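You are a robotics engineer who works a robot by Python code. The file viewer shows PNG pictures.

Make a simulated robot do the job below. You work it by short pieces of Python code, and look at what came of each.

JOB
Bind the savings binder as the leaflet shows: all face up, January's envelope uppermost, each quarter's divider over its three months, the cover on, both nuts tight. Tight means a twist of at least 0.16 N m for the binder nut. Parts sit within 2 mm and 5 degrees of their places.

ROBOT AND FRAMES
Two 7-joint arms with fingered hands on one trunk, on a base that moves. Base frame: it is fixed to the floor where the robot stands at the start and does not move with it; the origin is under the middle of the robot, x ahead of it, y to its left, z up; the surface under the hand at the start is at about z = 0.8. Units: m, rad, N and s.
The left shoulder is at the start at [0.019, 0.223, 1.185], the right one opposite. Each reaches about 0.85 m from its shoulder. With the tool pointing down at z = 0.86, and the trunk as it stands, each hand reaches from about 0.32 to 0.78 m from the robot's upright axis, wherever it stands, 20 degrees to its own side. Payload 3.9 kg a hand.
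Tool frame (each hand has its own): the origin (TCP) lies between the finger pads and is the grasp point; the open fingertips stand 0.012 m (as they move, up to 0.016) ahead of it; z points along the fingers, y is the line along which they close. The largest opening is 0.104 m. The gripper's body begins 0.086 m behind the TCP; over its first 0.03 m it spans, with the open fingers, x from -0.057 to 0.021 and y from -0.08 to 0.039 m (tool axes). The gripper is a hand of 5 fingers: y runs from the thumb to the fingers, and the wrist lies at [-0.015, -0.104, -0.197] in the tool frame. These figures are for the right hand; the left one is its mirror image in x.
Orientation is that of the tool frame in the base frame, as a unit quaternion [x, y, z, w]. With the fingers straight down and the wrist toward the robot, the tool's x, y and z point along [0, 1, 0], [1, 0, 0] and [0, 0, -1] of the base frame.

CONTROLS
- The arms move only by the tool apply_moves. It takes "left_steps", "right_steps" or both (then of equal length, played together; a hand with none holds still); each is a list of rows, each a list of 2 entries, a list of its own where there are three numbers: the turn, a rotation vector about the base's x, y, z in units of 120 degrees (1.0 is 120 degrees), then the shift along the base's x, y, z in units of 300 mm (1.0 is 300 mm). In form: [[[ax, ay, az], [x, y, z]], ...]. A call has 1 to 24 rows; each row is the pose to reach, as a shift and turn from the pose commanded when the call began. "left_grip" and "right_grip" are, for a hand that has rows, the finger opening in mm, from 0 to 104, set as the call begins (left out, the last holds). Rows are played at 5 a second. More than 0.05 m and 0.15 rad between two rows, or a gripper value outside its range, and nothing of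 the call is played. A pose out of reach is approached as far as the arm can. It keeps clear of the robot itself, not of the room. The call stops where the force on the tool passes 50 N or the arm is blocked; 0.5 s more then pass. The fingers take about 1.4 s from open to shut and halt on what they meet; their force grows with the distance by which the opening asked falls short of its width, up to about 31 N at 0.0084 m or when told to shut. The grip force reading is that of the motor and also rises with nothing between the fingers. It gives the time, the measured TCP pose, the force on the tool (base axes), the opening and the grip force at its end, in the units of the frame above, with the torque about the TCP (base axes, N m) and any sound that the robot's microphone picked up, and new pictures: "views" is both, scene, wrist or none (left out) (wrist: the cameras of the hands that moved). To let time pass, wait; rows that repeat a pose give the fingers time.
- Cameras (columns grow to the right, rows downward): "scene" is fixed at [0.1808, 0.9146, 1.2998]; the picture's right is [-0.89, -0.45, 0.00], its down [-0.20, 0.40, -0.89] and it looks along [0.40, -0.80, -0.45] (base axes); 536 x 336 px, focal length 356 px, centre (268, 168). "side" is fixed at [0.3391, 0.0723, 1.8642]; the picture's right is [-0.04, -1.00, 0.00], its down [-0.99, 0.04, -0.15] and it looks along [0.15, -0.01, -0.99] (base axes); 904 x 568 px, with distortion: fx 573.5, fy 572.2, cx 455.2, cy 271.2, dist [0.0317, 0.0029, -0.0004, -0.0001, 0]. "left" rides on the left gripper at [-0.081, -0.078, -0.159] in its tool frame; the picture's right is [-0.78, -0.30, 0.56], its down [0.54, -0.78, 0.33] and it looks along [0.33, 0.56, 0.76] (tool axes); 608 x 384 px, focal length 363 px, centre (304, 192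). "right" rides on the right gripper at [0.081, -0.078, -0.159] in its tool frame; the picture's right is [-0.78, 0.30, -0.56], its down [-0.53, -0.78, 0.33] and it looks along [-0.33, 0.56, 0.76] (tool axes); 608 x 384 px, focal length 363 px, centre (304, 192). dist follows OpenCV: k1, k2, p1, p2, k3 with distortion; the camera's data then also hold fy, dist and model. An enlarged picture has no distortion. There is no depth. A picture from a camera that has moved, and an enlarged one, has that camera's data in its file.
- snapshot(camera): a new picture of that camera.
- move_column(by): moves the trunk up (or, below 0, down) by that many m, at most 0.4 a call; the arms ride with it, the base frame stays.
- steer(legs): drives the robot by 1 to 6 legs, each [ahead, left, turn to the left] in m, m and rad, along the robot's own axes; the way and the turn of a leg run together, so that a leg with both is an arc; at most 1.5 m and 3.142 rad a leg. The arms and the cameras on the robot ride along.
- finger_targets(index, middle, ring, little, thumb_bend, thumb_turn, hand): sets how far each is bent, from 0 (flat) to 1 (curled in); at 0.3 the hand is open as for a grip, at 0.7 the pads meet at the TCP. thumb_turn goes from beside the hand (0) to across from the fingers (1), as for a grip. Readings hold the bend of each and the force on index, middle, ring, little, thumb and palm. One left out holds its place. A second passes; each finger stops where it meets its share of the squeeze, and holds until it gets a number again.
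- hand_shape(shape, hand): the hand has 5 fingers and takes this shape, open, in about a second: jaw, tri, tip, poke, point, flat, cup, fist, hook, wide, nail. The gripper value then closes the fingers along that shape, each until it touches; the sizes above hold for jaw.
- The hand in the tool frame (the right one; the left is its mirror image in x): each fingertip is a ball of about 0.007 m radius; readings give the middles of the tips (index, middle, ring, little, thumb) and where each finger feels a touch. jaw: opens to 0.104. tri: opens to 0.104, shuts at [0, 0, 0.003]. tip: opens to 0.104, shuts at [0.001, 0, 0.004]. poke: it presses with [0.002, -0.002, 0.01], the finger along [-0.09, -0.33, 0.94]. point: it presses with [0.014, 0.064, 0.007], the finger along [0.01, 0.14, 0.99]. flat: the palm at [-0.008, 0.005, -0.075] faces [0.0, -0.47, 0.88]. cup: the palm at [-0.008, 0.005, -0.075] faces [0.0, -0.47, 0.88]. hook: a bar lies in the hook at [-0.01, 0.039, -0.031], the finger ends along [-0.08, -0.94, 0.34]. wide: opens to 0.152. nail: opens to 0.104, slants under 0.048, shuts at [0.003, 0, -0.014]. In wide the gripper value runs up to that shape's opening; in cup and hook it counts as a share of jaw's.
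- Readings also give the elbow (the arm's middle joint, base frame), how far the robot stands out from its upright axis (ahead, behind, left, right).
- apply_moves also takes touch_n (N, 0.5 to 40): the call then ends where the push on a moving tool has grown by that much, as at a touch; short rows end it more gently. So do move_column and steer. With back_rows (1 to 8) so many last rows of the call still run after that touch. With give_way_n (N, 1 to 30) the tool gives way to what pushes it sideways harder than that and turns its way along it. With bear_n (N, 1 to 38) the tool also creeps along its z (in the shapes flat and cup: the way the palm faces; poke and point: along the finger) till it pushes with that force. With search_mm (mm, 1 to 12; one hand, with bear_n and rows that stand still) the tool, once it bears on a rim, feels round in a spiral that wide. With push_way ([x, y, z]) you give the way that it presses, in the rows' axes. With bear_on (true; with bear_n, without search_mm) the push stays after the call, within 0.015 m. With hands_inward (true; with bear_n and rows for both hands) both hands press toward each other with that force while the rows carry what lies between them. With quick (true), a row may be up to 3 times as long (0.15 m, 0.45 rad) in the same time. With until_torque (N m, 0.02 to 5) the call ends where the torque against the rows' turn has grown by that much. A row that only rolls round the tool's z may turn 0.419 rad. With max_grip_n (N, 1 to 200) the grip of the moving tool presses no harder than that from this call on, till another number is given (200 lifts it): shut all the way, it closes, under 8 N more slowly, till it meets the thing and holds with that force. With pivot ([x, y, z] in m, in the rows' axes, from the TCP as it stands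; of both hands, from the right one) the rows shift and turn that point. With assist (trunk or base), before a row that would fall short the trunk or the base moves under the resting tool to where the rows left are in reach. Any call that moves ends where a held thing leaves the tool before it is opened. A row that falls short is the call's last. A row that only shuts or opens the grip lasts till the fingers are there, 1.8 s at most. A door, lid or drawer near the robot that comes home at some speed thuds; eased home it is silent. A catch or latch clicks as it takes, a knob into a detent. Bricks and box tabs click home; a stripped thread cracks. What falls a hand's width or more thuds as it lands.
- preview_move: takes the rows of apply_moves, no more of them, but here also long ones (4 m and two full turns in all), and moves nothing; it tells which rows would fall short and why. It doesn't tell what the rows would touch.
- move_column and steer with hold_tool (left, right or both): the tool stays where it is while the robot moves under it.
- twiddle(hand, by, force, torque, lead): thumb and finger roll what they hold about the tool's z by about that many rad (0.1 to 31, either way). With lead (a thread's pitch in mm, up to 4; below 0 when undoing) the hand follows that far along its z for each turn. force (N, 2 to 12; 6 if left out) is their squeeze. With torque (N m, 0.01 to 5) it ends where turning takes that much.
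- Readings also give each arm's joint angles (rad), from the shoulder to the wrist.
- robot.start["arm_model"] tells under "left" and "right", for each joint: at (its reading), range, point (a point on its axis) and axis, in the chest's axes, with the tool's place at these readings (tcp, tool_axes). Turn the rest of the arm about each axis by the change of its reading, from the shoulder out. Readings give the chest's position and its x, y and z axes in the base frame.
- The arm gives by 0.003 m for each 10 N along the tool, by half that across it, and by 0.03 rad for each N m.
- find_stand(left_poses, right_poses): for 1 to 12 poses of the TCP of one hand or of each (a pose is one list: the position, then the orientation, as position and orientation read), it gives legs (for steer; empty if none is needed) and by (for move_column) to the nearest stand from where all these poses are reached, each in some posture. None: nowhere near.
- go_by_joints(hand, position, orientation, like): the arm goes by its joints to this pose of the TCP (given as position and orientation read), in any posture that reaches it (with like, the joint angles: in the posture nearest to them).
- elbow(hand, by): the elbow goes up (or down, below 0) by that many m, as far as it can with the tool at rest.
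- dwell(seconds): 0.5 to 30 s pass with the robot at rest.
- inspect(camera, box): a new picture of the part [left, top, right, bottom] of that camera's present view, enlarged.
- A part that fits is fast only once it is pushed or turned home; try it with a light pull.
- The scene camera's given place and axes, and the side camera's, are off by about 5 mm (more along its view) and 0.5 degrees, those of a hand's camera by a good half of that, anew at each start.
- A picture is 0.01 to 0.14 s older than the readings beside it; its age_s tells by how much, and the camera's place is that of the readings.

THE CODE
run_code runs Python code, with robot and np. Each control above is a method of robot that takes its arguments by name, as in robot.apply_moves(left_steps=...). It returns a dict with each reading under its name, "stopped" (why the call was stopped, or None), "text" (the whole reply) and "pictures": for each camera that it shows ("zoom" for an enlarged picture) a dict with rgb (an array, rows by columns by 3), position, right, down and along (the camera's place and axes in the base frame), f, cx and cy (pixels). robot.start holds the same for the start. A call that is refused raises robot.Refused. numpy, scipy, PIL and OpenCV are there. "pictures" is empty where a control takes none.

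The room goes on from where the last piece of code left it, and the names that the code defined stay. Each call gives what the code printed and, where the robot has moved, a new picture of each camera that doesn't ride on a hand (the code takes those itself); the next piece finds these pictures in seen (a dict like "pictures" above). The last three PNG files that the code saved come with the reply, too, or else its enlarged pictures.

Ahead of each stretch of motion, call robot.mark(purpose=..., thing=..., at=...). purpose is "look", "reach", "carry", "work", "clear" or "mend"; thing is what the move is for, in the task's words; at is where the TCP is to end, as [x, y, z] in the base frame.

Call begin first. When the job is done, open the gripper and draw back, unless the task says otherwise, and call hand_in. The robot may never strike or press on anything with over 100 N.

Request:
begin()

```text
The code runs in /workdir/runs/start0.
time_s: 0.0
left_position: [0.461, 0.2354, 1.1312]
left_orientation: [0.707, 0.707, 0.0, 0.0]
left_force: [0.1, 0.6, 0.4]
left_torque: [-0.02, -0.03, -0.02]
left_opening: 0.1035
left_grip_force: 0.1
left_shape: jaw
left_bend: [0.3, 0.3, 0.3, 0.3, 0.3, 0.97]
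left_finger forces: [0.0, 0.0, 0.0, 0.0, 0.1, 0.1]
left_fingertips: [[-0.0061, 0.0583, 0.0026], [0.0109, 0.0597, 0.004], [0.0284, 0.0602, 0.0002], [0.0431, 0.0571, -0.0191], [0.0006, -0.0591, 0.0026]]
left_joint angles: [1.37, 0.864, -0.752, 2.03, 1.119, -1.855, 0.873]
left_elbow: [0.2418, 0.4648, 1.1469]
right_position: [0.4971, -0.2497, 1.0787]
right_orientation: [0.707, 0.707, -0.001, -0.001]
right_force: [0.5, 0.1, 0.2]
right_torque: [-0.03, 0.04, 0.02]
right_opening: 0.1039
right_grip_force: 0.1
right_shape: jaw
right_bend: [0.3, 0.3, 0.3, 0.3, 0.3, 0.97]
right_finger forces: [0.0, 0.0, 0.0, 0.0, 0.0, 0.0]
right_fingertips: [[0.0063, 0.0581, 0.0026], [-0.0103, 0.0597, 0.0042], [-0.0282, 0.0584, 0.0004], [-0.044, 0.0577, -0.0195], [0.0002, -0.0585, 0.0018]]
right_joint angles: [1.189, 0.845, -0.705, 1.955, -2.169, 1.742, -2.381]
right_elbow: [0.2325, -0.462, 1.1056]
trunk travel left (down, up): [-0.3, 0.091]
robot x, y, heading: [-0.002, 0.0002, 0.004]
stands out: [0.573, 0.367, 0.543, 0.54]
chest position: [-0.0194, -0.0003, 1.1849]
chest axes: [[0.9995, 0.0, -0.0329], [0.0, 1.0, 0.0], [0.0329, 0.0, 0.9995]]
at 0 s; pictures: scene, side
```

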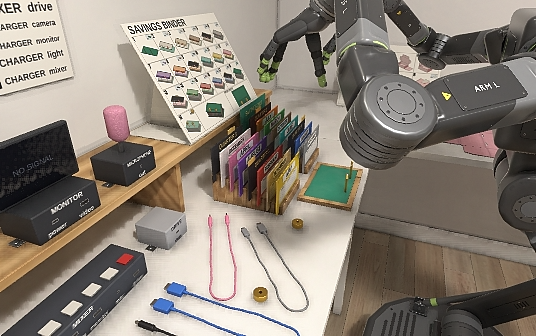

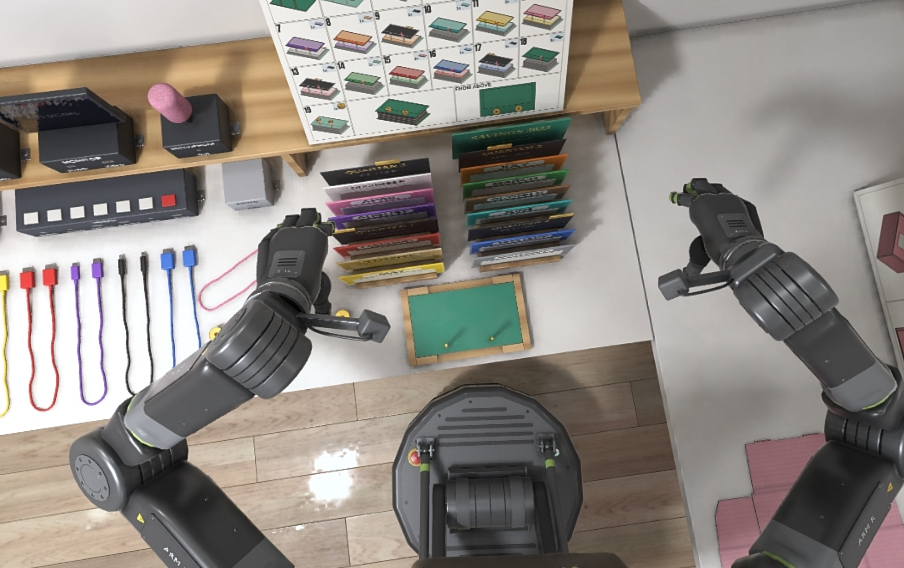

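```python
from PIL import Image
import json
def sv(p,name):
    Image.fromarray(np.asarray(p['rgb']).astype(np.uint8)).save(name)
print(robot.start.keys())
r=robot.inspect(camera='side',box=[260,0,600,150]); print(r['text']); sv(r['pictures']['zoom'],'a.png')
r=robot.inspect(camera='scene',box=[115,5,265,150]); sv(r['pictures']['zoom'],'b.png')
r=robot.inspect(camera='side',box=[310,100,610,380]); sv(r['pictures']['zoom'],'c.png')
print({k:v for k,v in r['pictures']['zoom'].items() if k!='rgb'}, r['pictures']['zoom']['rgb'].shape)
```

```text
dict_keys(['stopped', 'text', 'time_s', 'left_position', 'left_orientation', 'left_force', 'left_torque', 'left_opening', 'left_grip_force', 'left_shape', 'left_bend', 'left_finger forces', 'left_fingertips', 'left_joint angles', 'left_elbow', 'right_position', 'right_orientation', 'right_force', 'right_torque', 'right_opening', 'right_grip_force', 'right_shape', 'right_bend', 'right_finger forces', 'right_fingertips', 'right_joint angles', 'right_elbow', 'trunk travel left (down, up)', 'robot x, y, heading', 'stands out', 'chest position', 'chest axes', 'pictures', 'arm_model'])
2.67 times; it has an f, cx and cy of its own
{'position': array([0.3391, 0.0723, 1.8642]), 'right': array([-0.0398, -0.9992,  0.    ]), 'down': array([-0.9879,  0.0393, -0.1501]), 'along': array([ 0.15  , -0.006 , -0.9887]), 'f': 1168.8, 'cx': 442.1, 'cy': 348.5, 'age_s': 0.076} (571, 904, 3)
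at 0 s; pictures: a.png, b.png, c.png
```

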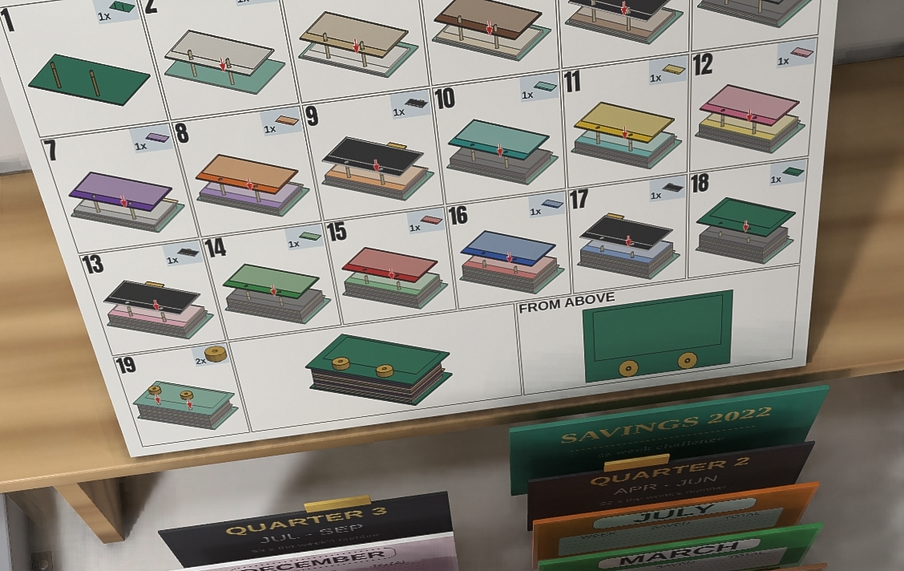

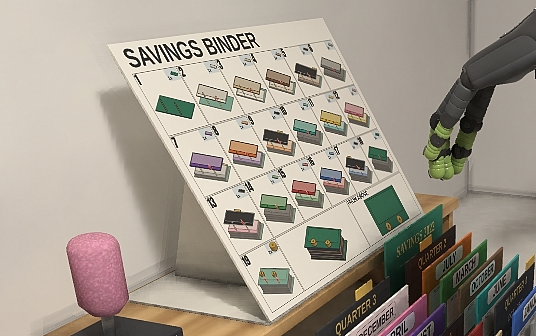

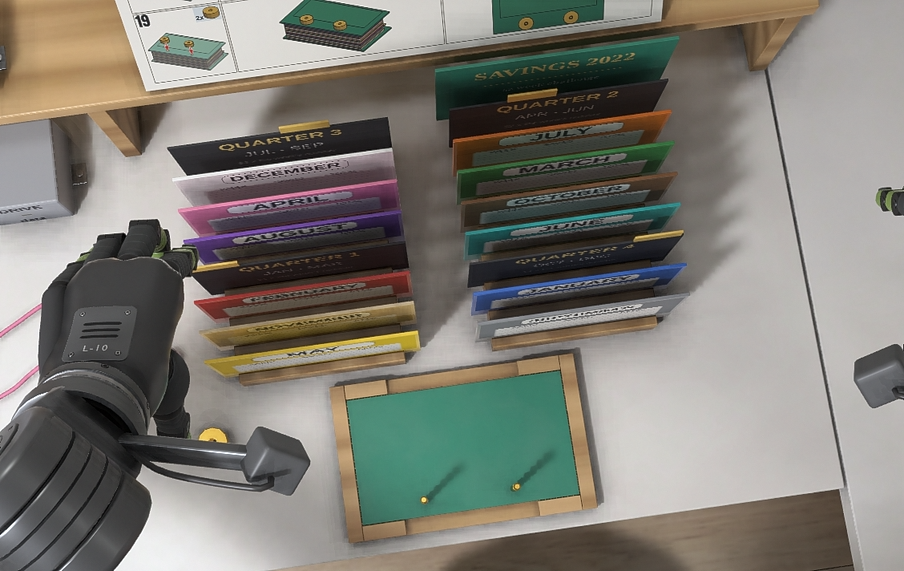

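```python
r=robot.inspect(camera='side',box=[315,150,465,295]); sv(r['pictures']['zoom'],'a.png'); zL=r['pictures']['zoom']
r=robot.inspect(camera='side',box=[440,110,600,280]); sv(r['pictures']['zoom'],'b.png'); zR=r['pictures']['zoom']
r=robot.inspect(camera='side',box=[390,265,545,375]); sv(r['pictures']['zoom'],'c.png'); zB=r['pictures']['zoom']
print(robot.start['arm_model'])
```

```text
{'left': {'at': [1.36939, 0.86376, -0.75224, 2.03034, 1.11876, -1.85546, 0.87197], 'range': [[-1.15192, 2.96706], [-0.40143, 2.56563], [-2.56563, 2.56563], [0.03491, 2.51327], [-2.86234, 2.86234], [-2.00713, 2.00713], [-3.00197, 3.00197]], 'point': [[0.0385, 0.1535, 0.0006], [0.0385, 0.2231, 0.0006], [0.1011, 0.2978, -0.0121], [0.2602, 0.4632, -0.0295], [0.3068, 0.4018, 0.0323], [0.3693, 0.2506, 0.1569], [0.4038, 0.2506, 0.1141]], 'axis': [[0.0, -1.0, 0.0], [0.1988, 0.0, 0.98], [-0.6367, -0.7603, 0.1291], [0.4082, -0.4743, -0.78], [-0.3039, 0.7351, -0.6061], [-0.596, -0.643, -0.481], [-0.6279, -0.0001, 0.7783]], 'slides': [False, False, False, False, False, False, False], 'tcp': [0.4802, 0.2357, -0.0368], 'tool_axes': [[0.0002, 1.0, 0.0003], [0.9995, -0.0003, 0.0331], [0.0331, 0.0003, -0.9995]]}, 'right': {'at': [1.18892, 0.84509, -0.70494, 1.95494, -2.1691, 1.74254, -2.38133], 'range': [[-1.15192, 2.96706], [-0.40143, 2.56563], [-2.56563, 2.56563], [0.03491, 2.51327], [-2.86234, 2.86234], [-2.00713, 2.00713], [-3.00197, 3.00197]], 'point': [[0.0385, -0.1535, 0.0006], [0.0385, -0.223, 0.0006], [0.0991, -0.2966, -0.0236], [0.255, -0.4595, -0.0697], [0.3154, -0.4044, -0.0141], [0.4076, -0.2648, 0.1054], [0.4422, -0.2648, 0.0626]], 'axis': [[0.0, -1.0, 0.0], [-0.3716, 0.0, -0.9284], [0.6162, -0.748, -0.2466], [-0.2881, -0.5055, 0.8133], [0.4487, 0.6791, 0.581], [-0.5367, 0.7246, -0.4324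], [0.6274, 0.0001, -0.7787]], 'slides': [False, False, False, False, False, False, False], 'tcp': [0.5184, -0.2498, -0.0883], 'tool_axes': [[-0.0002, 1.0, 0.0], [0.9995, 0.0002, 0.0325], [0.0325, 0.0, -0.9995]]}}
at 0 s; pictures: a.png, b.png, c.png
```

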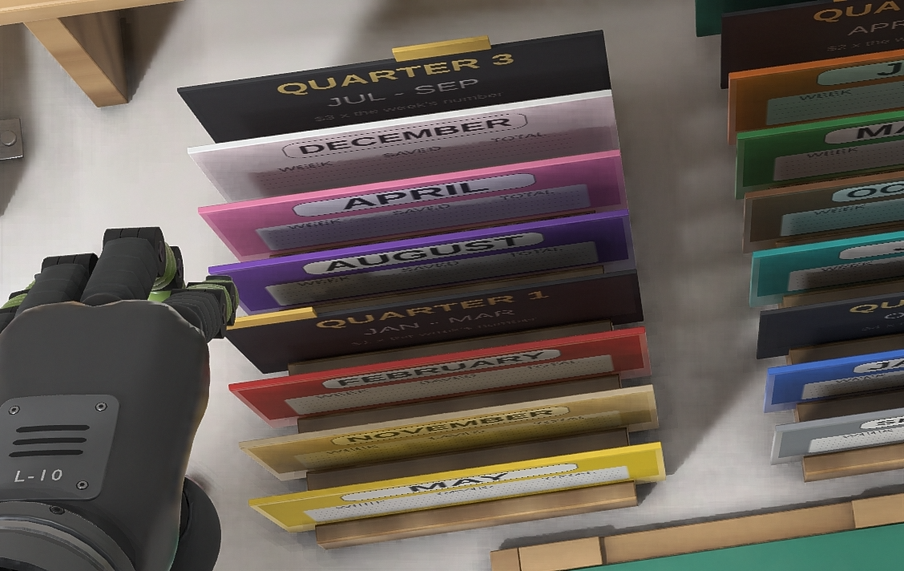

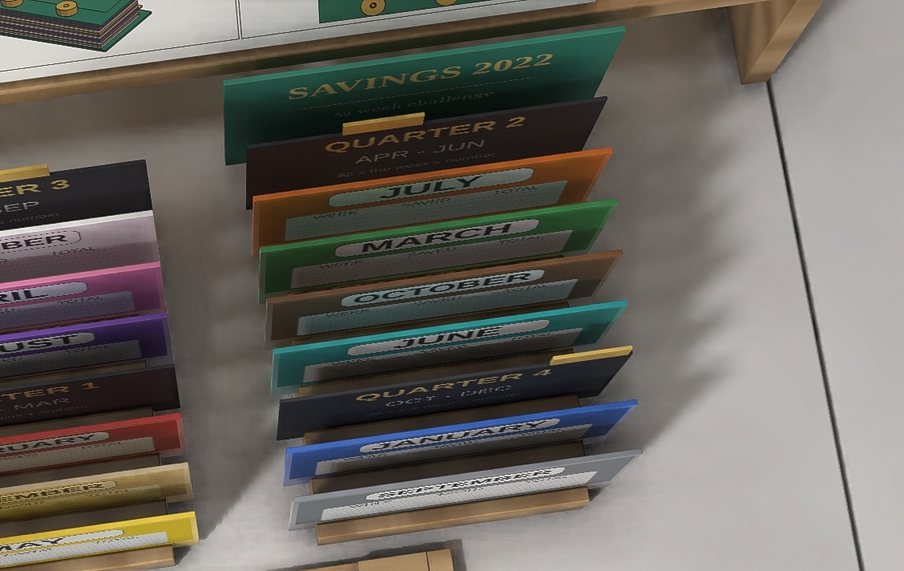

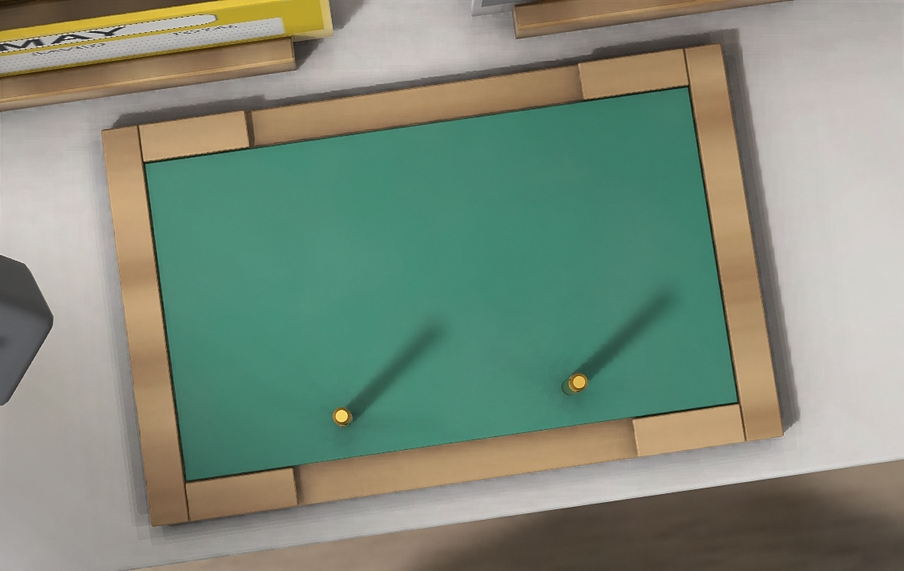

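```python
r=robot.inspect(camera='scene',box=[200,85,330,220]); sv(r['pictures']['zoom'],'a.png'); sL=r['pictures']['zoom']
r=robot.inspect(camera='scene',box=[285,150,375,235]); sv(r['pictures']['zoom'],'b.png'); sB=r['pictures']['zoom']
r=robot.inspect(camera='scene',box=[230,205,330,310]); sv(r['pictures']['zoom'],'c.png'); sN=r['pictures']['zoom']
```

```text
at 0 s; pictures: a.png, b.png, c.png
```

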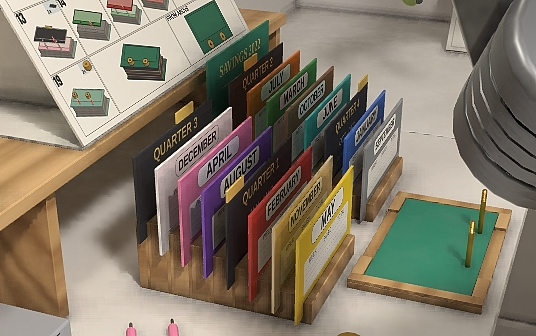

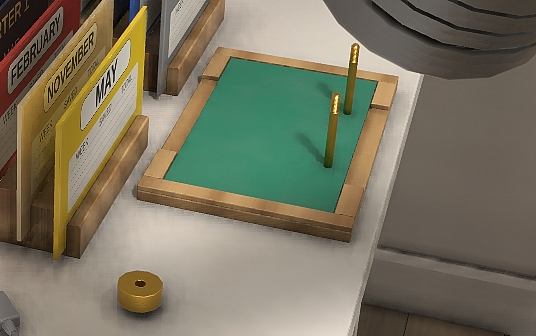

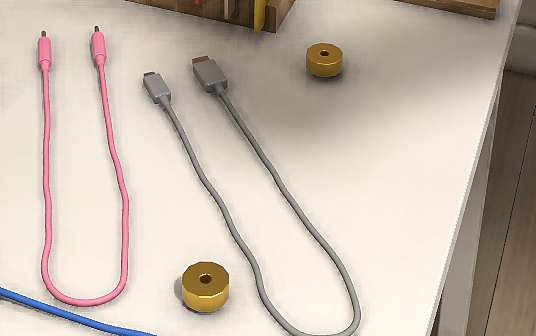

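```python
r=robot.snapshot(camera='left'); wl0=r['pictures']['left']; sv(wl0,'a.png')
r=robot.snapshot(camera='right'); wr0=r['pictures']['right']; sv(wr0,'b.png')
for p in (wl0,wr0,robot.start['pictures']['side'],robot.start['pictures']['scene']): print({k:v for k,v in p.items() if k!='rgb'})
import os; print(os.listdir('.'))
```

```text
{'position': array([0.3826, 0.1559, 1.2901]), 'right': array([-0.2955, -0.7766, -0.5564]), 'down': array([-0.7777,  0.5338, -0.332 ]), 'along': array([ 0.5548,  0.3347, -0.7617]), 'f': 363.3, 'cx': 304.0, 'cy': 192.0, 'age_s': 0.024}
{'position': array([ 0.4186, -0.1685,  1.2411]), 'right': array([ 0.2961, -0.7764,  0.5564]), 'down': array([-0.7774, -0.5343, -0.3318]), 'along': array([ 0.5549, -0.3343, -0.7618]), 'f': 363.3, 'cx': 304.0, 'cy': 192.0, 'age_s': 0.046}
{'position': array([0.3391, 0.0723, 1.8642]), 'right': array([-0.0398, -0.9992,  0.    ]), 'down': array([-0.9879,  0.0393, -0.1501]), 'along': array([ 0.15  , -0.006 , -0.9887]), 'f': 573.5, 'cx': 455.2, 'cy': 271.2, 'fy': 572.2, 'dist': array([ 0.0317,  0.0029, -0.0004, -0.0001,  0.    ]), 'model': 'radial', 'age_s': 0.076}
{'position': array([0.1808, 0.9146, 1.2998]), 'right': array([-0.8928, -0.4505,  0.    ]), 'down': array([-0.2019,  0.4002, -0.8939]), 'along': array([ 0.4027, -0.7981, -0.4483]), 'f': 355.5, 'cx': 268.0, 'cy': 168.0, 'age_s': 0.08}
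['now.json', '.link', '.new', 'a.png', '.mark', 'c.png', '.shown', 'printed.txt', 'pics', 'b.png']
at 0 s; pictures: a.png, b.png
```

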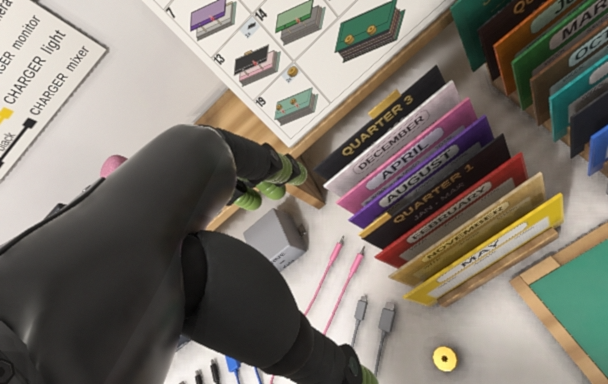

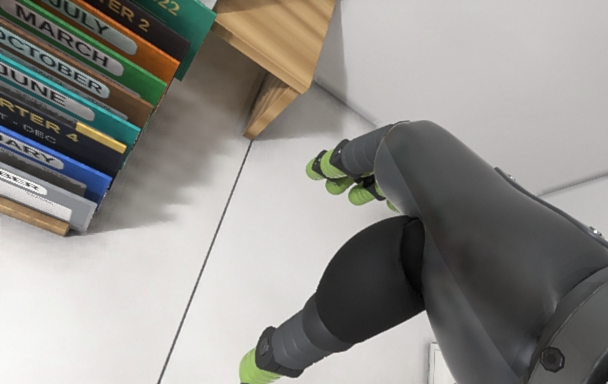

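```python
import cv2
from scipy.spatial.transform import Rotation as Rot
from scipy.optimize import least_squares
np.set_printoptions(precision=4,suppress=True,linewidth=160)
def ray(p,u,v):
    d=np.array(p['along'])+np.array(p['right'])*(u-p['cx'])/p['f']+np.array(p['down'])*(v-p['cy'])/p.get('fy',p['f'])
    return np.array(p['position']),d/np.linalg.norm(d)
def proj(p,X):
    d=np.asarray(X)-np.array(p['position'])
    z=d@np.array(p['along'])
    return np.stack([p['cx']+p['f']*(d@np.array(p['right']))/z, p['cy']+p.get('fy',p['f'])*(d@np.array(p['down']))/z],-1)
def tri(obs):
    A=np.zeros((3,3));b=np.zeros(3);rs=[]
    for p,u,v in obs:
        o,d=ray(p,u,v);M=np.eye(3)-np.outer(d,d);A+=M;b+=M@o;rs.append((o,M))
    X=np.linalg.solve(A,b)
    return X,np.array([np.linalg.norm(M@(X-o)) for o,M in rs])
def onz(p,u,v,z):
    o,d=ray(p,u,v);return o+d*(z-o[2])/d[2]
def zoom(cam,box,name=None):
    p=robot.inspect(camera=cam,box=[int(b) for b in box])['pictures']['zoom']
    if name: sv(p,name)
    return p
def up(p,name,s=2,box=None):
    im=np.asarray(p['rgb']).astype(np.uint8)
    if box: im=im[box[1]:box[3],box[0]:box[2]]
    Image.fromarray(im).resize((im.shape[1]*s,im.shape[0]*s),Image.BICUBIC).save(name)
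wlL=zoom('left',[310,50,600,320]); up(wlL,'a.png')
wrR=zoom('right',[0,0,240,250]); up(wrR,'b.png')
up(sL,'c.png')
print(wlL['rgb'].shape,wrR['rgb'].shape,sL['rgb'].shape)
```

```text
(384, 608, 3) (384, 608, 3) (336, 536, 3)
at 0 s; pictures: a.png, b.png, c.png
```

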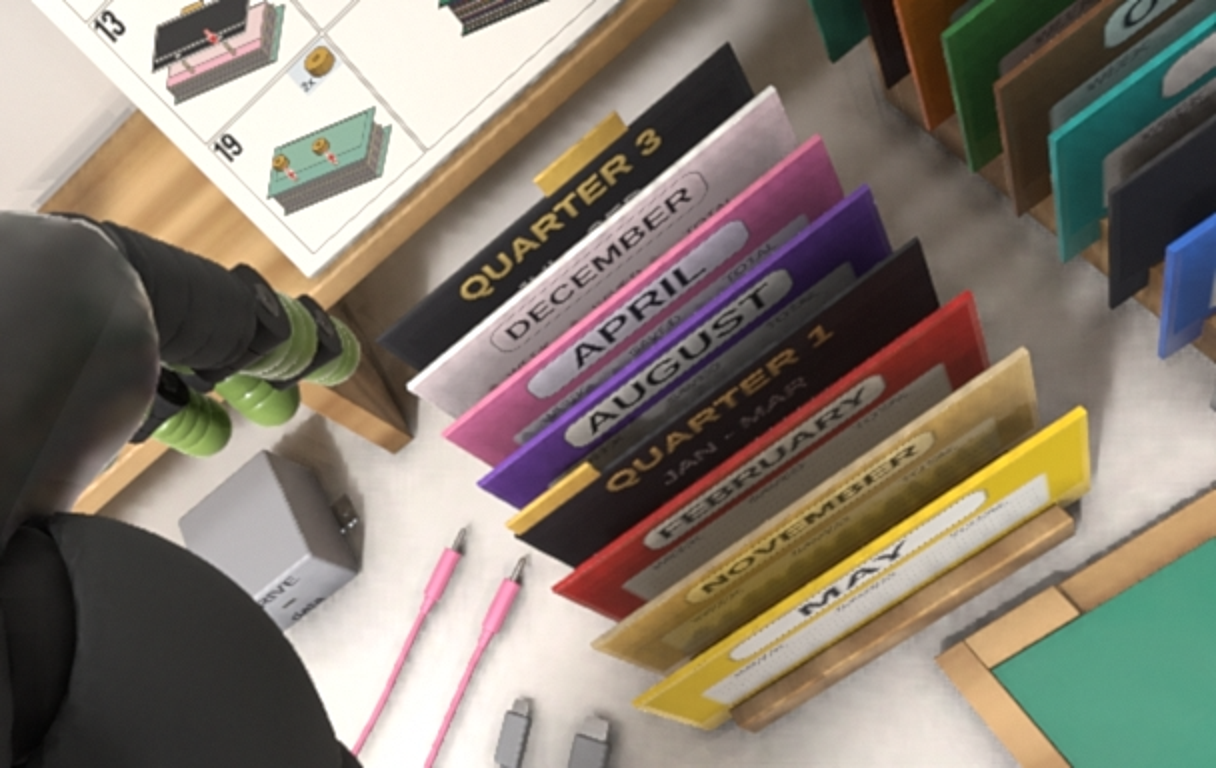

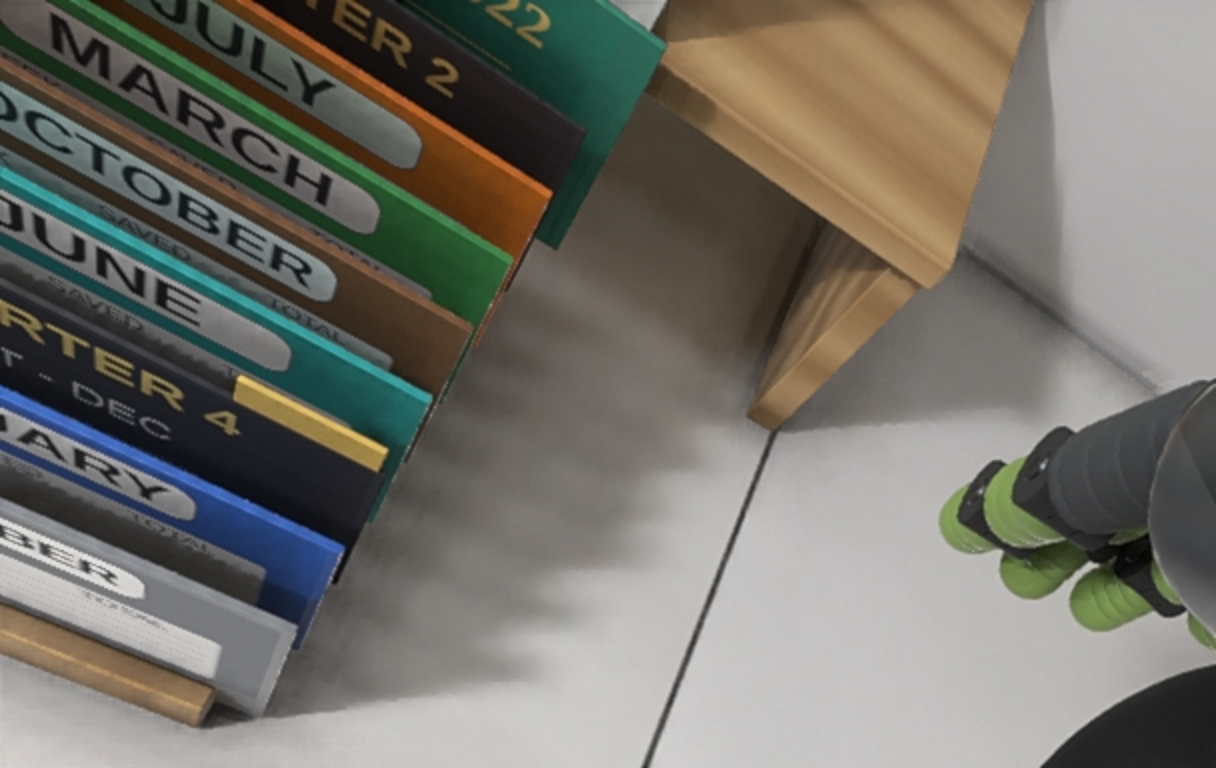

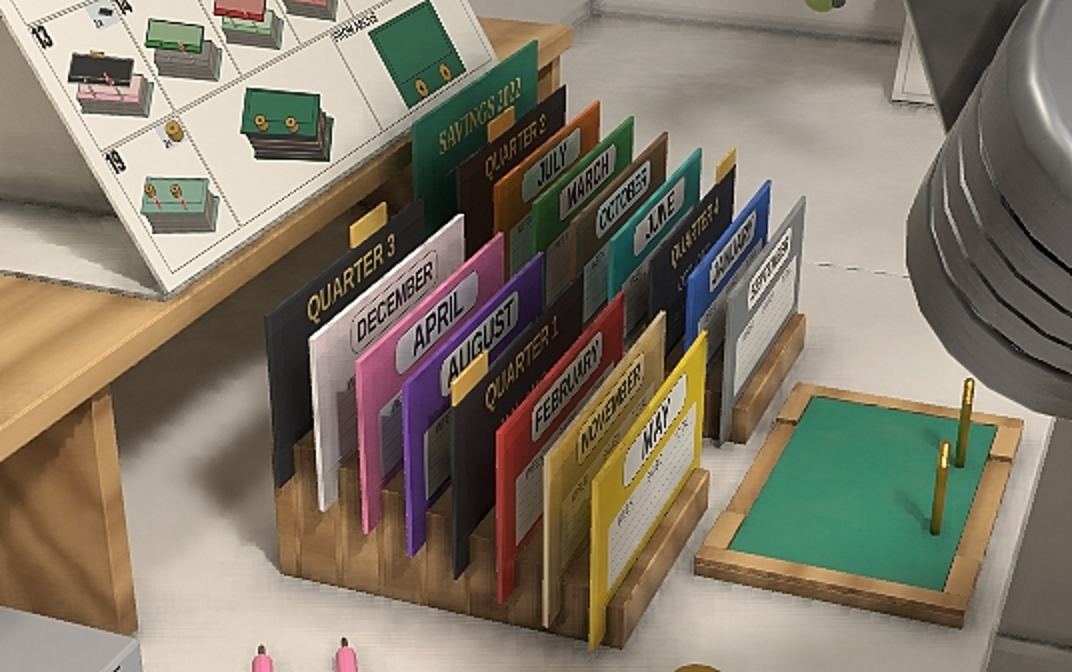

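```python
Lr=['Q3','Dec','Apr','Aug','Q1','Feb','Nov','May']
sideTL=[(178,89),(188,150),(198,208),(208,268),None,(229,385),(239,444),(248,502)]
sideTR=[(603,31),(611,91),(620,152),(628,211),(636,271),(645,328),(653,386),(661,444)]
scTL=[(266,315),(311,337),(359,361),(404,383),(452,406),(499,430),(546,456),(594,480)]
scTR=[(421,200),(461,214),(501,233),(541,252),(581,272),(622,292),(663,311),(705,331)]
wTL=[(378,340),(408,386),(444,434),(478,484),None,(553,588),(592,646),(634,704)]
wTR=[(728,42),(772,87),(818,136),(866,185),(917,237),(969,292),(1024,348),(1083,407)]
for i,n in enumerate(Lr):
    for nm,a,b,c in (('TL',sideTL,scTL,wTL),('TR',sideTR,scTR,wTR)):
        if a[i] is None: continue
        o=[(zL,*a[i]),(sL,b[i][0]/2,b[i][1]/2),(wlL,c[i][0]/2,c[i][1]/2)]
        print(n,nm,*tri(o),tri(o[:2])[0],tri(o[1:])[0])
Rr=['Cover','Q2','Jul','Mar','Oct','Jun','Q4','Jan','Sep']
rTL=[(224,81),(247,146),(253,197),(260,248),(266,299),(272,350),(279,400),(286,449),(292,498)]
rTR=[(625,28),(607,97),(612,149),(617,200),(622,251),(627,302),None,(637,401),(643,450)]
sTL=[(413,124),(458,167),(496,184),(534,202),(572,221),(611,240),(650,261),(688,279),(727,297)]
sTR=[(537,40),(565,86),(598,100),(632,116),(666,132),(700,148),(735,165),(770,180),(804,197)]
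wR=[(665,43),(585,131),(551,192),(512,258),(473,326),(432,397),None,(343,548),(296,627)]
for i,n in enumerate(Rr):
    print(n,'TL',*tri([(zR,*rTL[i]),(sL,sTL[i][0]/2,sTL[i][1]/2)]))
    if rTR[i]:
        o=[(zR,*rTR[i]),(sL,sTR[i][0]/2,sTR[i][1]/2),(wrR,wR[i][0]/2,wR[i][1]/2)]
        print(n,'TR',*tri(o),tri(o[:2])[0],tri(o[1:])[0])
print('postL tip',tri([(zB,341,416),(sB,336,94)]),'postR tip',tri([(zB,579,382),(sB,355,45)]))
print('postL base',tri([(zB,344,420),(sB,328,165)]),'postR base',tri([(zB,571,386),(sB,348,112)]))
for a,b in [((145,163),(164,178)),((688,87),(231,57)),((737,403),(378,80)),((186,481),(335,213)),((102,130),(138,186)),((151,525),(352,229))]:
    print(tri([(zB,*a),(sB,*b)]))
print('May BL', tri([(zL,285,531),(sL,594/2,648/2),(wlL,710/2,729/2)]))
```

```text
Q3 TL [0.6488 0.2811 0.9595] [0.0004 0.005  0.0046] [0.65   0.2816 0.9619] [0.649  0.2812 0.9595]
Q3 TR [0.6681 0.1034 0.9582] [0.0011 0.0042 0.0032] [0.669  0.1041 0.9599] [0.669  0.1032 0.958 ]
Dec TL [0.6249 0.279  0.9522] [0.0008 0.0049 0.0042] [0.6262 0.2794 0.9543] [0.6252 0.2793 0.9523]
Dec TR [0.6433 0.1011 0.953 ] [0.0008 0.0047 0.0039] [0.6445 0.1017 0.9549] [0.6438 0.1011 0.953 ]
Apr TL [0.6011 0.2761 0.9438] [0.0004 0.0042 0.0046] [0.6026 0.2767 0.9459] [0.6009 0.276  0.9438]
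Apr TR [0.6191 0.0987 0.9451] [0.0009 0.0048 0.0039] [0.6205 0.0991 0.9468] [0.6195 0.099  0.9453]
Aug TL [0.5772 0.2738 0.9364] [0.0001 0.0047 0.0047] [0.5789 0.2745 0.9384] [0.5773 0.2738 0.9364]
Aug TR [0.5954 0.0962 0.9374] [0.0008 0.0046 0.0039] [0.5969 0.0967 0.9389] [0.5958 0.0963 0.9375]
Q1 TR [0.5715 0.0937 0.9292] [0.001  0.0048 0.0038] [0.573  0.0945 0.9305] [0.5722 0.0936 0.929 ]
Feb TL [0.5297 0.2684 0.9206] [0.0004 0.0044 0.0045] [0.5314 0.2692 0.9222] [0.5298 0.2681 0.9205]
Feb TR [0.548  0.0911 0.9209] [0.0006 0.0044 0.0038] [0.5496 0.0915 0.922 ] [0.5482 0.0913 0.921 ]
Nov TL [0.5057 0.2664 0.9119] [0.0001 0.0046 0.0046] [0.5076 0.2671 0.9132] [0.5058 0.2663 0.9118]
Nov TR [0.5242 0.0886 0.9135] [0.0006 0.0043 0.0037] [0.5258 0.0891 0.9144] [0.5245 0.0886 0.9135]
May TL [0.4819 0.2639 0.904 ] [0.0006 0.0048 0.0047] [0.4837 0.265  0.9054] [0.4821 0.2634 0.9038]
May TR [0.5002 0.0859 0.9056] [0.0007 0.0042 0.0036] [0.5017 0.0867 0.9063] [0.5006 0.0856 0.9054]
Cover TL [0.6964 0.0644 0.9891] [0.0027 0.0027]
Cover TR [ 0.7148 -0.1289  0.9905] [0.0025 0.003  0.0006] [ 0.7146 -0.1284  0.9911] [ 0.7168 -0.129   0.9902]
Q2 TL [0.673  0.0542 0.9636] [0.0027 0.0027]
Q2 TR [ 0.691  -0.1237  0.9634] [0.0025 0.0031 0.0006] [ 0.691  -0.1233  0.9639] [ 0.6929 -0.1236  0.9632]
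Jul TL [0.6493 0.052  0.9563] [0.0025 0.0025]
Jul TR [ 0.6675 -0.1262  0.9565] [0.0031 0.0031 0.0006] [ 0.6672 -0.1254  0.9569] [ 0.6698 -0.1264  0.9562]
Mar TL [0.6257 0.0494 0.9483] [0.0025 0.0025]
Mar TR [ 0.6439 -0.1285  0.9484] [0.003  0.0027 0.0006] [ 0.6435 -0.128   0.9486] [ 0.646  -0.1287  0.9481]
Oct TL [0.6021 0.0473 0.9399] [0.0025 0.0025]
Oct TR [ 0.6204 -0.131   0.9404] [0.0032 0.0024 0.0011] [ 0.6198 -0.1305  0.9403] [ 0.6225 -0.1313  0.94  ]
Jun TL [0.5781 0.0452 0.9317] [0.0024 0.0024]
Jun TR [ 0.5968 -0.1335  0.9323] [0.0036 0.0023 0.0015] [ 0.596  -0.1329  0.9321] [ 0.5991 -0.1337  0.9319]
Q4 TL [0.5547 0.0424 0.922 ] [0.0023 0.0023]
Jan TL [0.5315 0.0398 0.9141] [0.0027 0.0027]
Jan TR [ 0.5494 -0.1383  0.9163] [0.0034 0.0016 0.002 ] [ 0.5484 -0.1381  0.916 ] [ 0.5514 -0.1384  0.916 ]
Sep TL [0.5079 0.0376 0.9066] [0.0029 0.0029]
Sep TR [ 0.5262 -0.1409  0.9076] [0.0038 0.0016 0.0023] [ 0.5252 -0.1413  0.9069] [ 0.5282 -0.1406  0.9074]
postL tip (array([0.3642, 0.0876, 0.8709]), array([0.0024, 0.0024])) postR tip (array([0.3724, 0.0082, 0.871 ]), array([0.0026, 0.0026]))
postL base (array([0.3641, 0.0874, 0.8166]), array([0.0026, 0.0026])) postR base (array([0.3723, 0.0075, 0.817 ]), array([0.0022, 0.0022]))
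(array([0.4567, 0.1545, 0.8172]), array([0.0023, 0.0023]))
(array([ 0.4768, -0.0389,  0.8179]), array([0.003, 0.003]))
(array([ 0.3646, -0.05  ,  0.8186]), array([0.0026, 0.0026]))
(array([0.3445, 0.1431, 0.8156]), array([0.0018, 0.0018]))
(array([0.4692, 0.1695, 0.8157]), array([0.0022, 0.0022]))
(array([0.3299, 0.1558, 0.8151]), array([0.0019, 0.0019]))
May BL (array([0.4808, 0.2641, 0.8116]), array([0.0015, 0.0045, 0.0052]))
at 0 s; pictures: none, as the robot has not moved
```

```python
zO=zoom('side',[180,100,420,380],'a.png')
sO=zoom('scene',[110,100,320,310]); up(sO,'b.png')
lf=zoom('side',[370,80,550,140],'c.png')
```

```text
at 0 s; pictures: a.png, b.png, c.png
```

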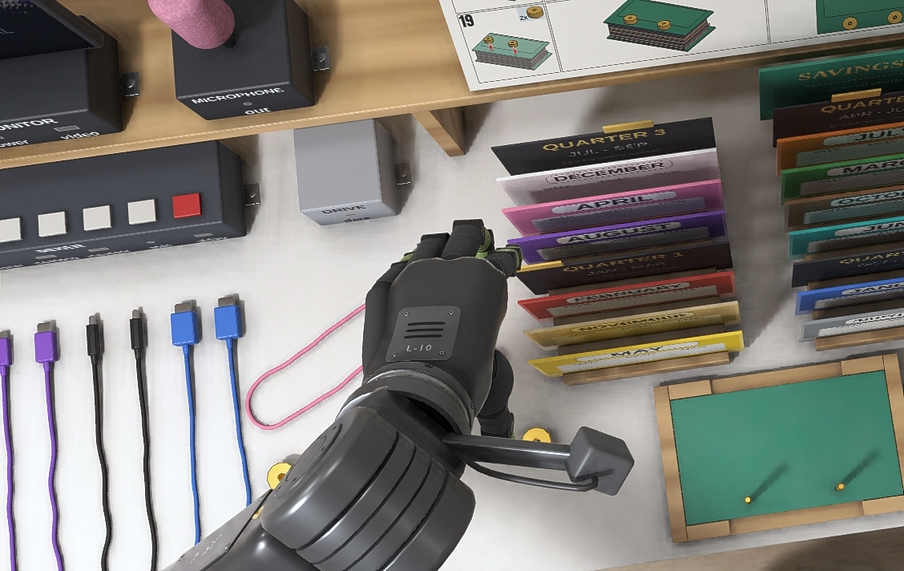

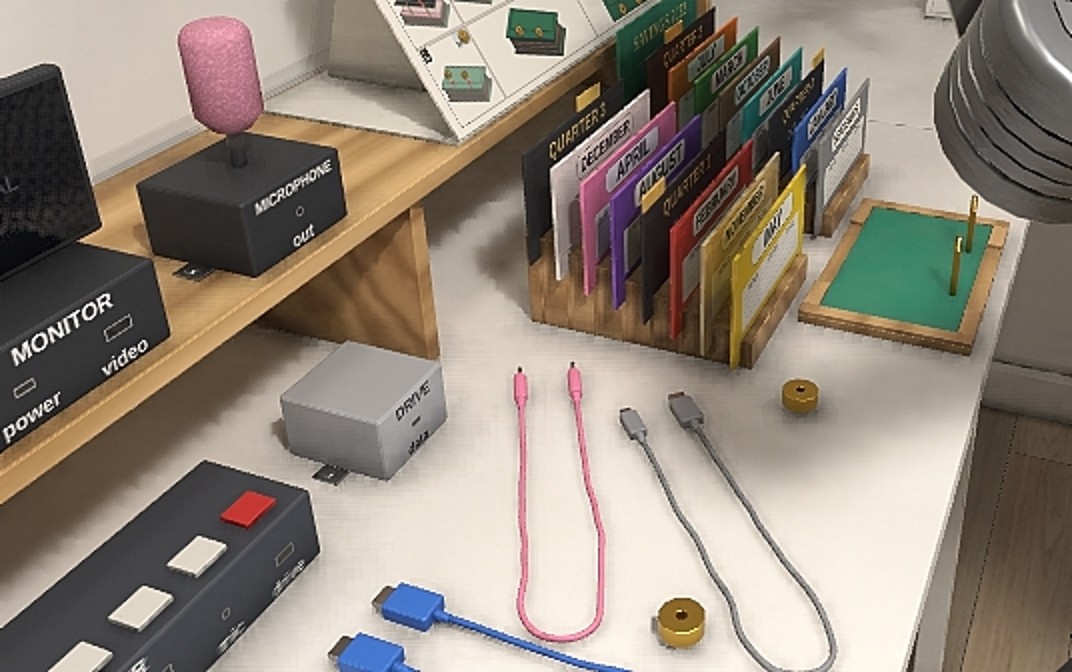

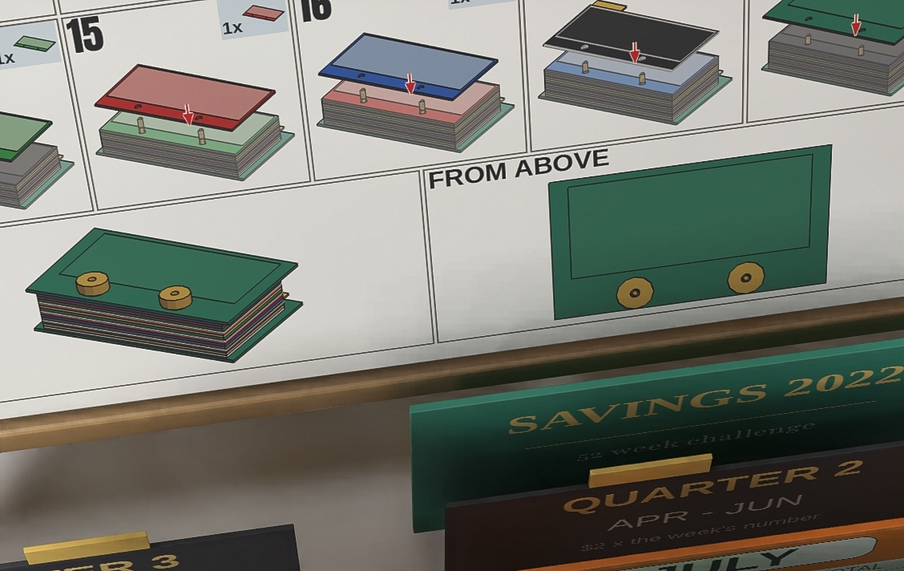

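```python
yaw=np.radians(5.88)
U=np.array([np.cos(yaw),np.sin(yaw),0]);V=np.array([-np.sin(yaw),np.cos(yaw),0]);Z=np.array([0,0,1.])
RT=np.stack([U,V,Z],1)
def loc(X): return np.asarray(X)@RT
def glo(x): return RT@np.asarray(x,float)
def T2(a,b): 
    X,e=tri([(zO,*a),(sO,b[0]/2,b[1]/2)]);return X,loc(X),e
print('leaflet corner',*T2((473,91),(462,141)))
print('drive top FL',*T2((301,208),(379,432)))
print('drive top FR',*T2((383,197),(441,360)))
print('drive top BL',*T2((293,128),(280,399)))
print('drive bottom FL',*T2((321,225),(387,478)))
print('bracket foot',*T2((450,157),(428,357)))
print('nut1',*T2((537,441),(800,389)))
print('nut2',*T2((280,476),(682,614)))
print('mic box FL bottom',*T2((206,120),(257,276)))
print('red btn',*T2((186,205),(248,508)))
print('shelf edge',loc(onz(zO,300,115,0.945)),loc(onz(zO,100,143,0.945)))
for X in [[0.6249,0.279,0.9522],[0.6433,0.1011,0.953],[0.4819,0.2639,0.904],[0.5002,0.0859,0.9056],[0.6964,0.0644,0.9891],[0.7148,-0.1289,0.9905],[0.5262,-0.1409,0.9076],[0.5079,0.0376,0.9066],[0.3642,0.0876,0.8709],[0.3724,0.0082,0.871],[0.4567,0.1545,0.8172],[0.4768,-0.0389,0.8179],[0.3646,-0.05,0.8186],[0.3445,0.1431,0.8156]]:
    print(loc(X))
print('shelf right corner',loc(tri([(wrR,953/2,262/2),(sL,572/2,28/2)])[0]),tri([(wrR,953/2,262/2),(sL,572/2,28/2)])[1])
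AM=robot.start['arm_model']
def fk(hand,q,st=None,allj=False):
    st=st or robot.start
    m=AM[hand];Rm=np.eye(3);t=np.zeros(3);pts=[]
    for i in range(7):
        p=Rm@np.array(m['point'][i])+t;a=Rm@np.array(m['axis'][i]);a/=np.linalg.norm(a)
        pts.append(p)
        Ri=Rot.from_rotvec(a*(q[i]-m['at'][i])).as_matrix()
        Rm=Ri@Rm;t=Ri@(t-p)+p
    C=np.array(st['chest axes']).T;c=np.array(st['chest position'])
    P=C@(Rm@np.array(m['tcp'])+t)+c;Rt=C@Rm@np.array(m['tool_axes']).T
    return (P,Rt,[C@p+c for p in pts]) if allj else (P,Rt)
print(fk('left',robot.start['left_joint angles'],allj=True))
print(fk('right',robot.start['right_joint angles'],allj=True))
```

```text
leaflet corner [0.695  0.2945 0.969 ] [0.7215 0.2218 0.969 ] [0.0024 0.0024]
drive top FL [0.6376 0.4781 0.846 ] [0.6832 0.4102 0.846 ] [0.0001 0.0001]
drive top FR [0.6441 0.4029 0.8541] [0.6819 0.3348 0.8541] [0.0018 0.0018]
drive top BL [0.7124 0.4857 0.8518] [0.7584 0.4101 0.8518] [0.002 0.002]
drive bottom FL [0.6348 0.4764 0.807 ] [0.6803 0.4089 0.807 ] [0.0032 0.0032]
bracket foot [0.6956 0.3561 0.8122] [0.7284 0.2829 0.8122] [0.0049 0.0049]
nut1 [0.4245 0.2746 0.8186] [0.4504 0.2296 0.8186] [0.0024 0.0024]
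nut2 [0.4015 0.5032 0.8186] [0.451  0.4594 0.8186] [0.0014 0.0014]
mic box FL bottom [0.6804 0.5095 0.9658] [0.729  0.4371 0.9658] [0.0024 0.0024]
red btn [0.6432 0.5773 0.8568] [0.6989 0.5084 0.8568] [0.0022 0.0022]
shelf edge [0.7288 0.3682 0.945 ] [0.7281 0.5319 0.945 ]
[0.6502 0.2135 0.9522]
[0.6503 0.0347 0.953 ]
[0.5064 0.2131 0.904 ]
[0.5064 0.0342 0.9056]
[ 0.6993 -0.0073  0.9891]
[ 0.6978 -0.2014  0.9905]
[ 0.509  -0.1941  0.9076]
[ 0.5091 -0.0146  0.9066]
[0.3713 0.0498 0.8709]
[ 0.3713 -0.03    0.871 ]
[0.4701 0.1069 0.8172]
[ 0.4703 -0.0875  0.8179]
[ 0.3576 -0.0871  0.8186]
[0.3573 0.1071 0.8156]
shelf right corner [ 0.72   -0.3237  0.9678] [0.0011 0.0011]
(array([0.4595, 0.2354, 1.1327]), array([[-0.0008,  1.0001,  0.001 ],
       [ 1.    ,  0.0007, -0.0009],
       [-0.0009,  0.001 , -1.0001]]), [array([0.0191, 0.1532, 1.1842]), array([0.0191, 0.2228, 1.1842]), array([0.0812, 0.2975, 1.1695]), array([0.2397, 0.463 , 1.147 ]), array([0.2883, 0.4016, 1.2073]), array([0.3548, 0.2505, 1.3298]), array([0.3879, 0.2504, 1.286 ])])
(array([ 0.4959, -0.2499,  1.0797]), array([[-0.0004,  1.0001, -0.    ],
       [ 1.    ,  0.0004,  0.0005],
       [ 0.0005, -0.    , -1.0001]]), [array([ 0.0191, -0.1538,  1.1842]), array([ 0.0191, -0.2233,  1.1842]), array([ 0.0789, -0.2969,  1.1581]), array([ 0.2332, -0.4598,  1.1069]), array([ 0.2954, -0.4047,  1.1604]), array([ 0.3914, -0.2651,  1.2769]), array([ 0.4246, -0.265 ,  1.2329])])
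at 0 s; pictures: none, as the robot has not moved
```

```python
from scipy.spatial.transform import Slerp
from scipy.ndimage import gaussian_filter1d
ST={'s':robot.start}
def upd(r):
    if 'left_position' in r: ST['s']=r
    return r
def pose(h):
    s=ST['s'];return np.array(s[h+'_position']),Rot.from_quat(s[h+'_orientation'])
RTr=Rot.from_matrix(RT)
def Rside(h,alpha):
    a=np.radians(alpha);s=1 if h=='right' else -1
    y=np.array([1.,0,0]);z=np.array([0,s*np.cos(a),-np.sin(a)]);x=np.cross(y,z)
    return RTr*Rot.from_matrix(np.stack([x,y,z],1))
def Rv(deg): return Rot.from_rotvec(V*np.radians(deg))
def Ru(deg): return Rot.from_rotvec(U*np.radians(deg))
def Rz(deg): return Rot.from_rotvec(Z*np.radians(deg))
def path(p0,R0,vias,dp=0.035,dr=0.12,smooth=0.5,ease=True,n=None):
    P=[p0]+[np.asarray(v[0],float) for v in vias];Rs=[R0]+[v[1] for v in vias]
    L=[0]
    for i in range(1,len(P)):
        sp=vias[i-1][2] if len(vias[i-1])>2 else dp
        L.append(L[-1]+max(np.linalg.norm(P[i]-P[i-1])/sp,(Rs[i]*Rs[i-1].inv()).magnitude()/dr,1e-3))
    L=np.array(L);tot=L[-1];m=400
    s=np.linspace(0,tot,m)
    PP=np.stack([np.interp(s,L,np.array(P)[:,k]) for k in range(3)],1)
    Q=Slerp(L,Rot.concatenate(Rs))(s).as_quat()
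    for i in range(1,m):
        if Q[i]@Q[i-1]<0:Q[i]*=-1
    if smooth>0 and len(P)>2:
        sg=smooth/tot*m
        def sm(A):
            B=np.concatenate([2*A[0]-A[:0:-1],A,2*A[-1]-A[-2::-1]]);return gaussian_filter1d(B,sg,axis=0)[m-1:2*m-1]
        PP=sm(PP);Q=sm(Q)
    N=n or int(np.ceil(tot+(1 if ease and tot>1.5 else 0)));N=max(N,1)
    if ease and N>2:
        w=np.ones(N);w[0]=w[-1]=0.5
    else:w=np.ones(N)
    f=np.cumsum(w)/w.sum()*(m-1)
    out=[]
    for x in f:
        i=min(int(x),m-2);a=x-i
        out.append((PP[i]*(1-a)+PP[i+1]*a,Rot.from_quat(Q[i]*(1-a)+Q[i+1]*a)))
    return out
def rows(p0,R0,poses):
    return [[list(map(float,(R*R0.inv()).as_rotvec()/np.radians(120))),list(map(float,(p-p0)/0.3))] for p,R in poses]
def prev(h,vias):
    p0,R0=pose(h);r=robot.preview_move(**{h+'_steps':rows(p0,R0,[(np.asarray(v[0]),v[1]) for v in vias])});return r['text']
al=12
Rg=Rside('left',al);Rp=Rv(75)*Rg
print(prev('left',[(glo([0.6,0.27,1.02]),Rside('left',40)),(glo([0.65,0.25,0.945]),Rg),(glo([0.65,0.205,0.94]),Rg),(glo([0.65,0.205,1.06]),Rg),(glo([0.5,0.15,1.04]),Rv(45)*Rg),(glo([0.444,0.09,0.95]),Rp),(glo([0.444,0.09,0.875]),Rp),(glo([0.444,0.14,0.875]),Rp),(glo([0.53,0.25,0.92]),Rg),(glo([0.506,0.205,0.89]),Rg)]))
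Rg=Rside('right',al);Rp=Rv(75)*Rg
print(prev('right',[(glo([0.6,-0.27,1.02]),Rside('right',40)),(glo([0.65,-0.23,0.945]),Rg),(glo([0.675,-0.185,0.95]),Rg),(glo([0.675,-0.185,1.07]),Rg),(glo([0.5,-0.13,1.04]),Rv(45)*Rg),(glo([0.444,-0.07,0.95]),Rp),(glo([0.444,-0.07,0.875]),Rp),(glo([0.444,-0.12,0.875]),Rp),(glo([0.53,-0.23,0.92]),Rg),(glo([0.506,-0.185,0.89]),Rg)]))
```

```text
every row is in reach
left fingertips at the last pose, as now bent (base frame): [[0.539, 0.258, 0.897], [0.54, 0.26, 0.88], [0.54, 0.268, 0.864], [0.535, 0.289, 0.854], [0.422, 0.248, 0.891]]
right hand would fall short: row 2, 3, 4 (row 2: joint 7 at its end (1 is at the shoulder); short by 0.047 m and 0.227 rad; another posture of the arm reaches the last pose; with assist the robot looks for a place from which the rows are in reach)
right fingertips at the last pose, as now bent (base frame): [[0.579, -0.122, 0.897], [0.58, -0.125, 0.88], [0.581, -0.132, 0.864], [0.581, -0.154, 0.853], [0.462, -0.136, 0.891]]
at 0 s; pictures: scene, side
```

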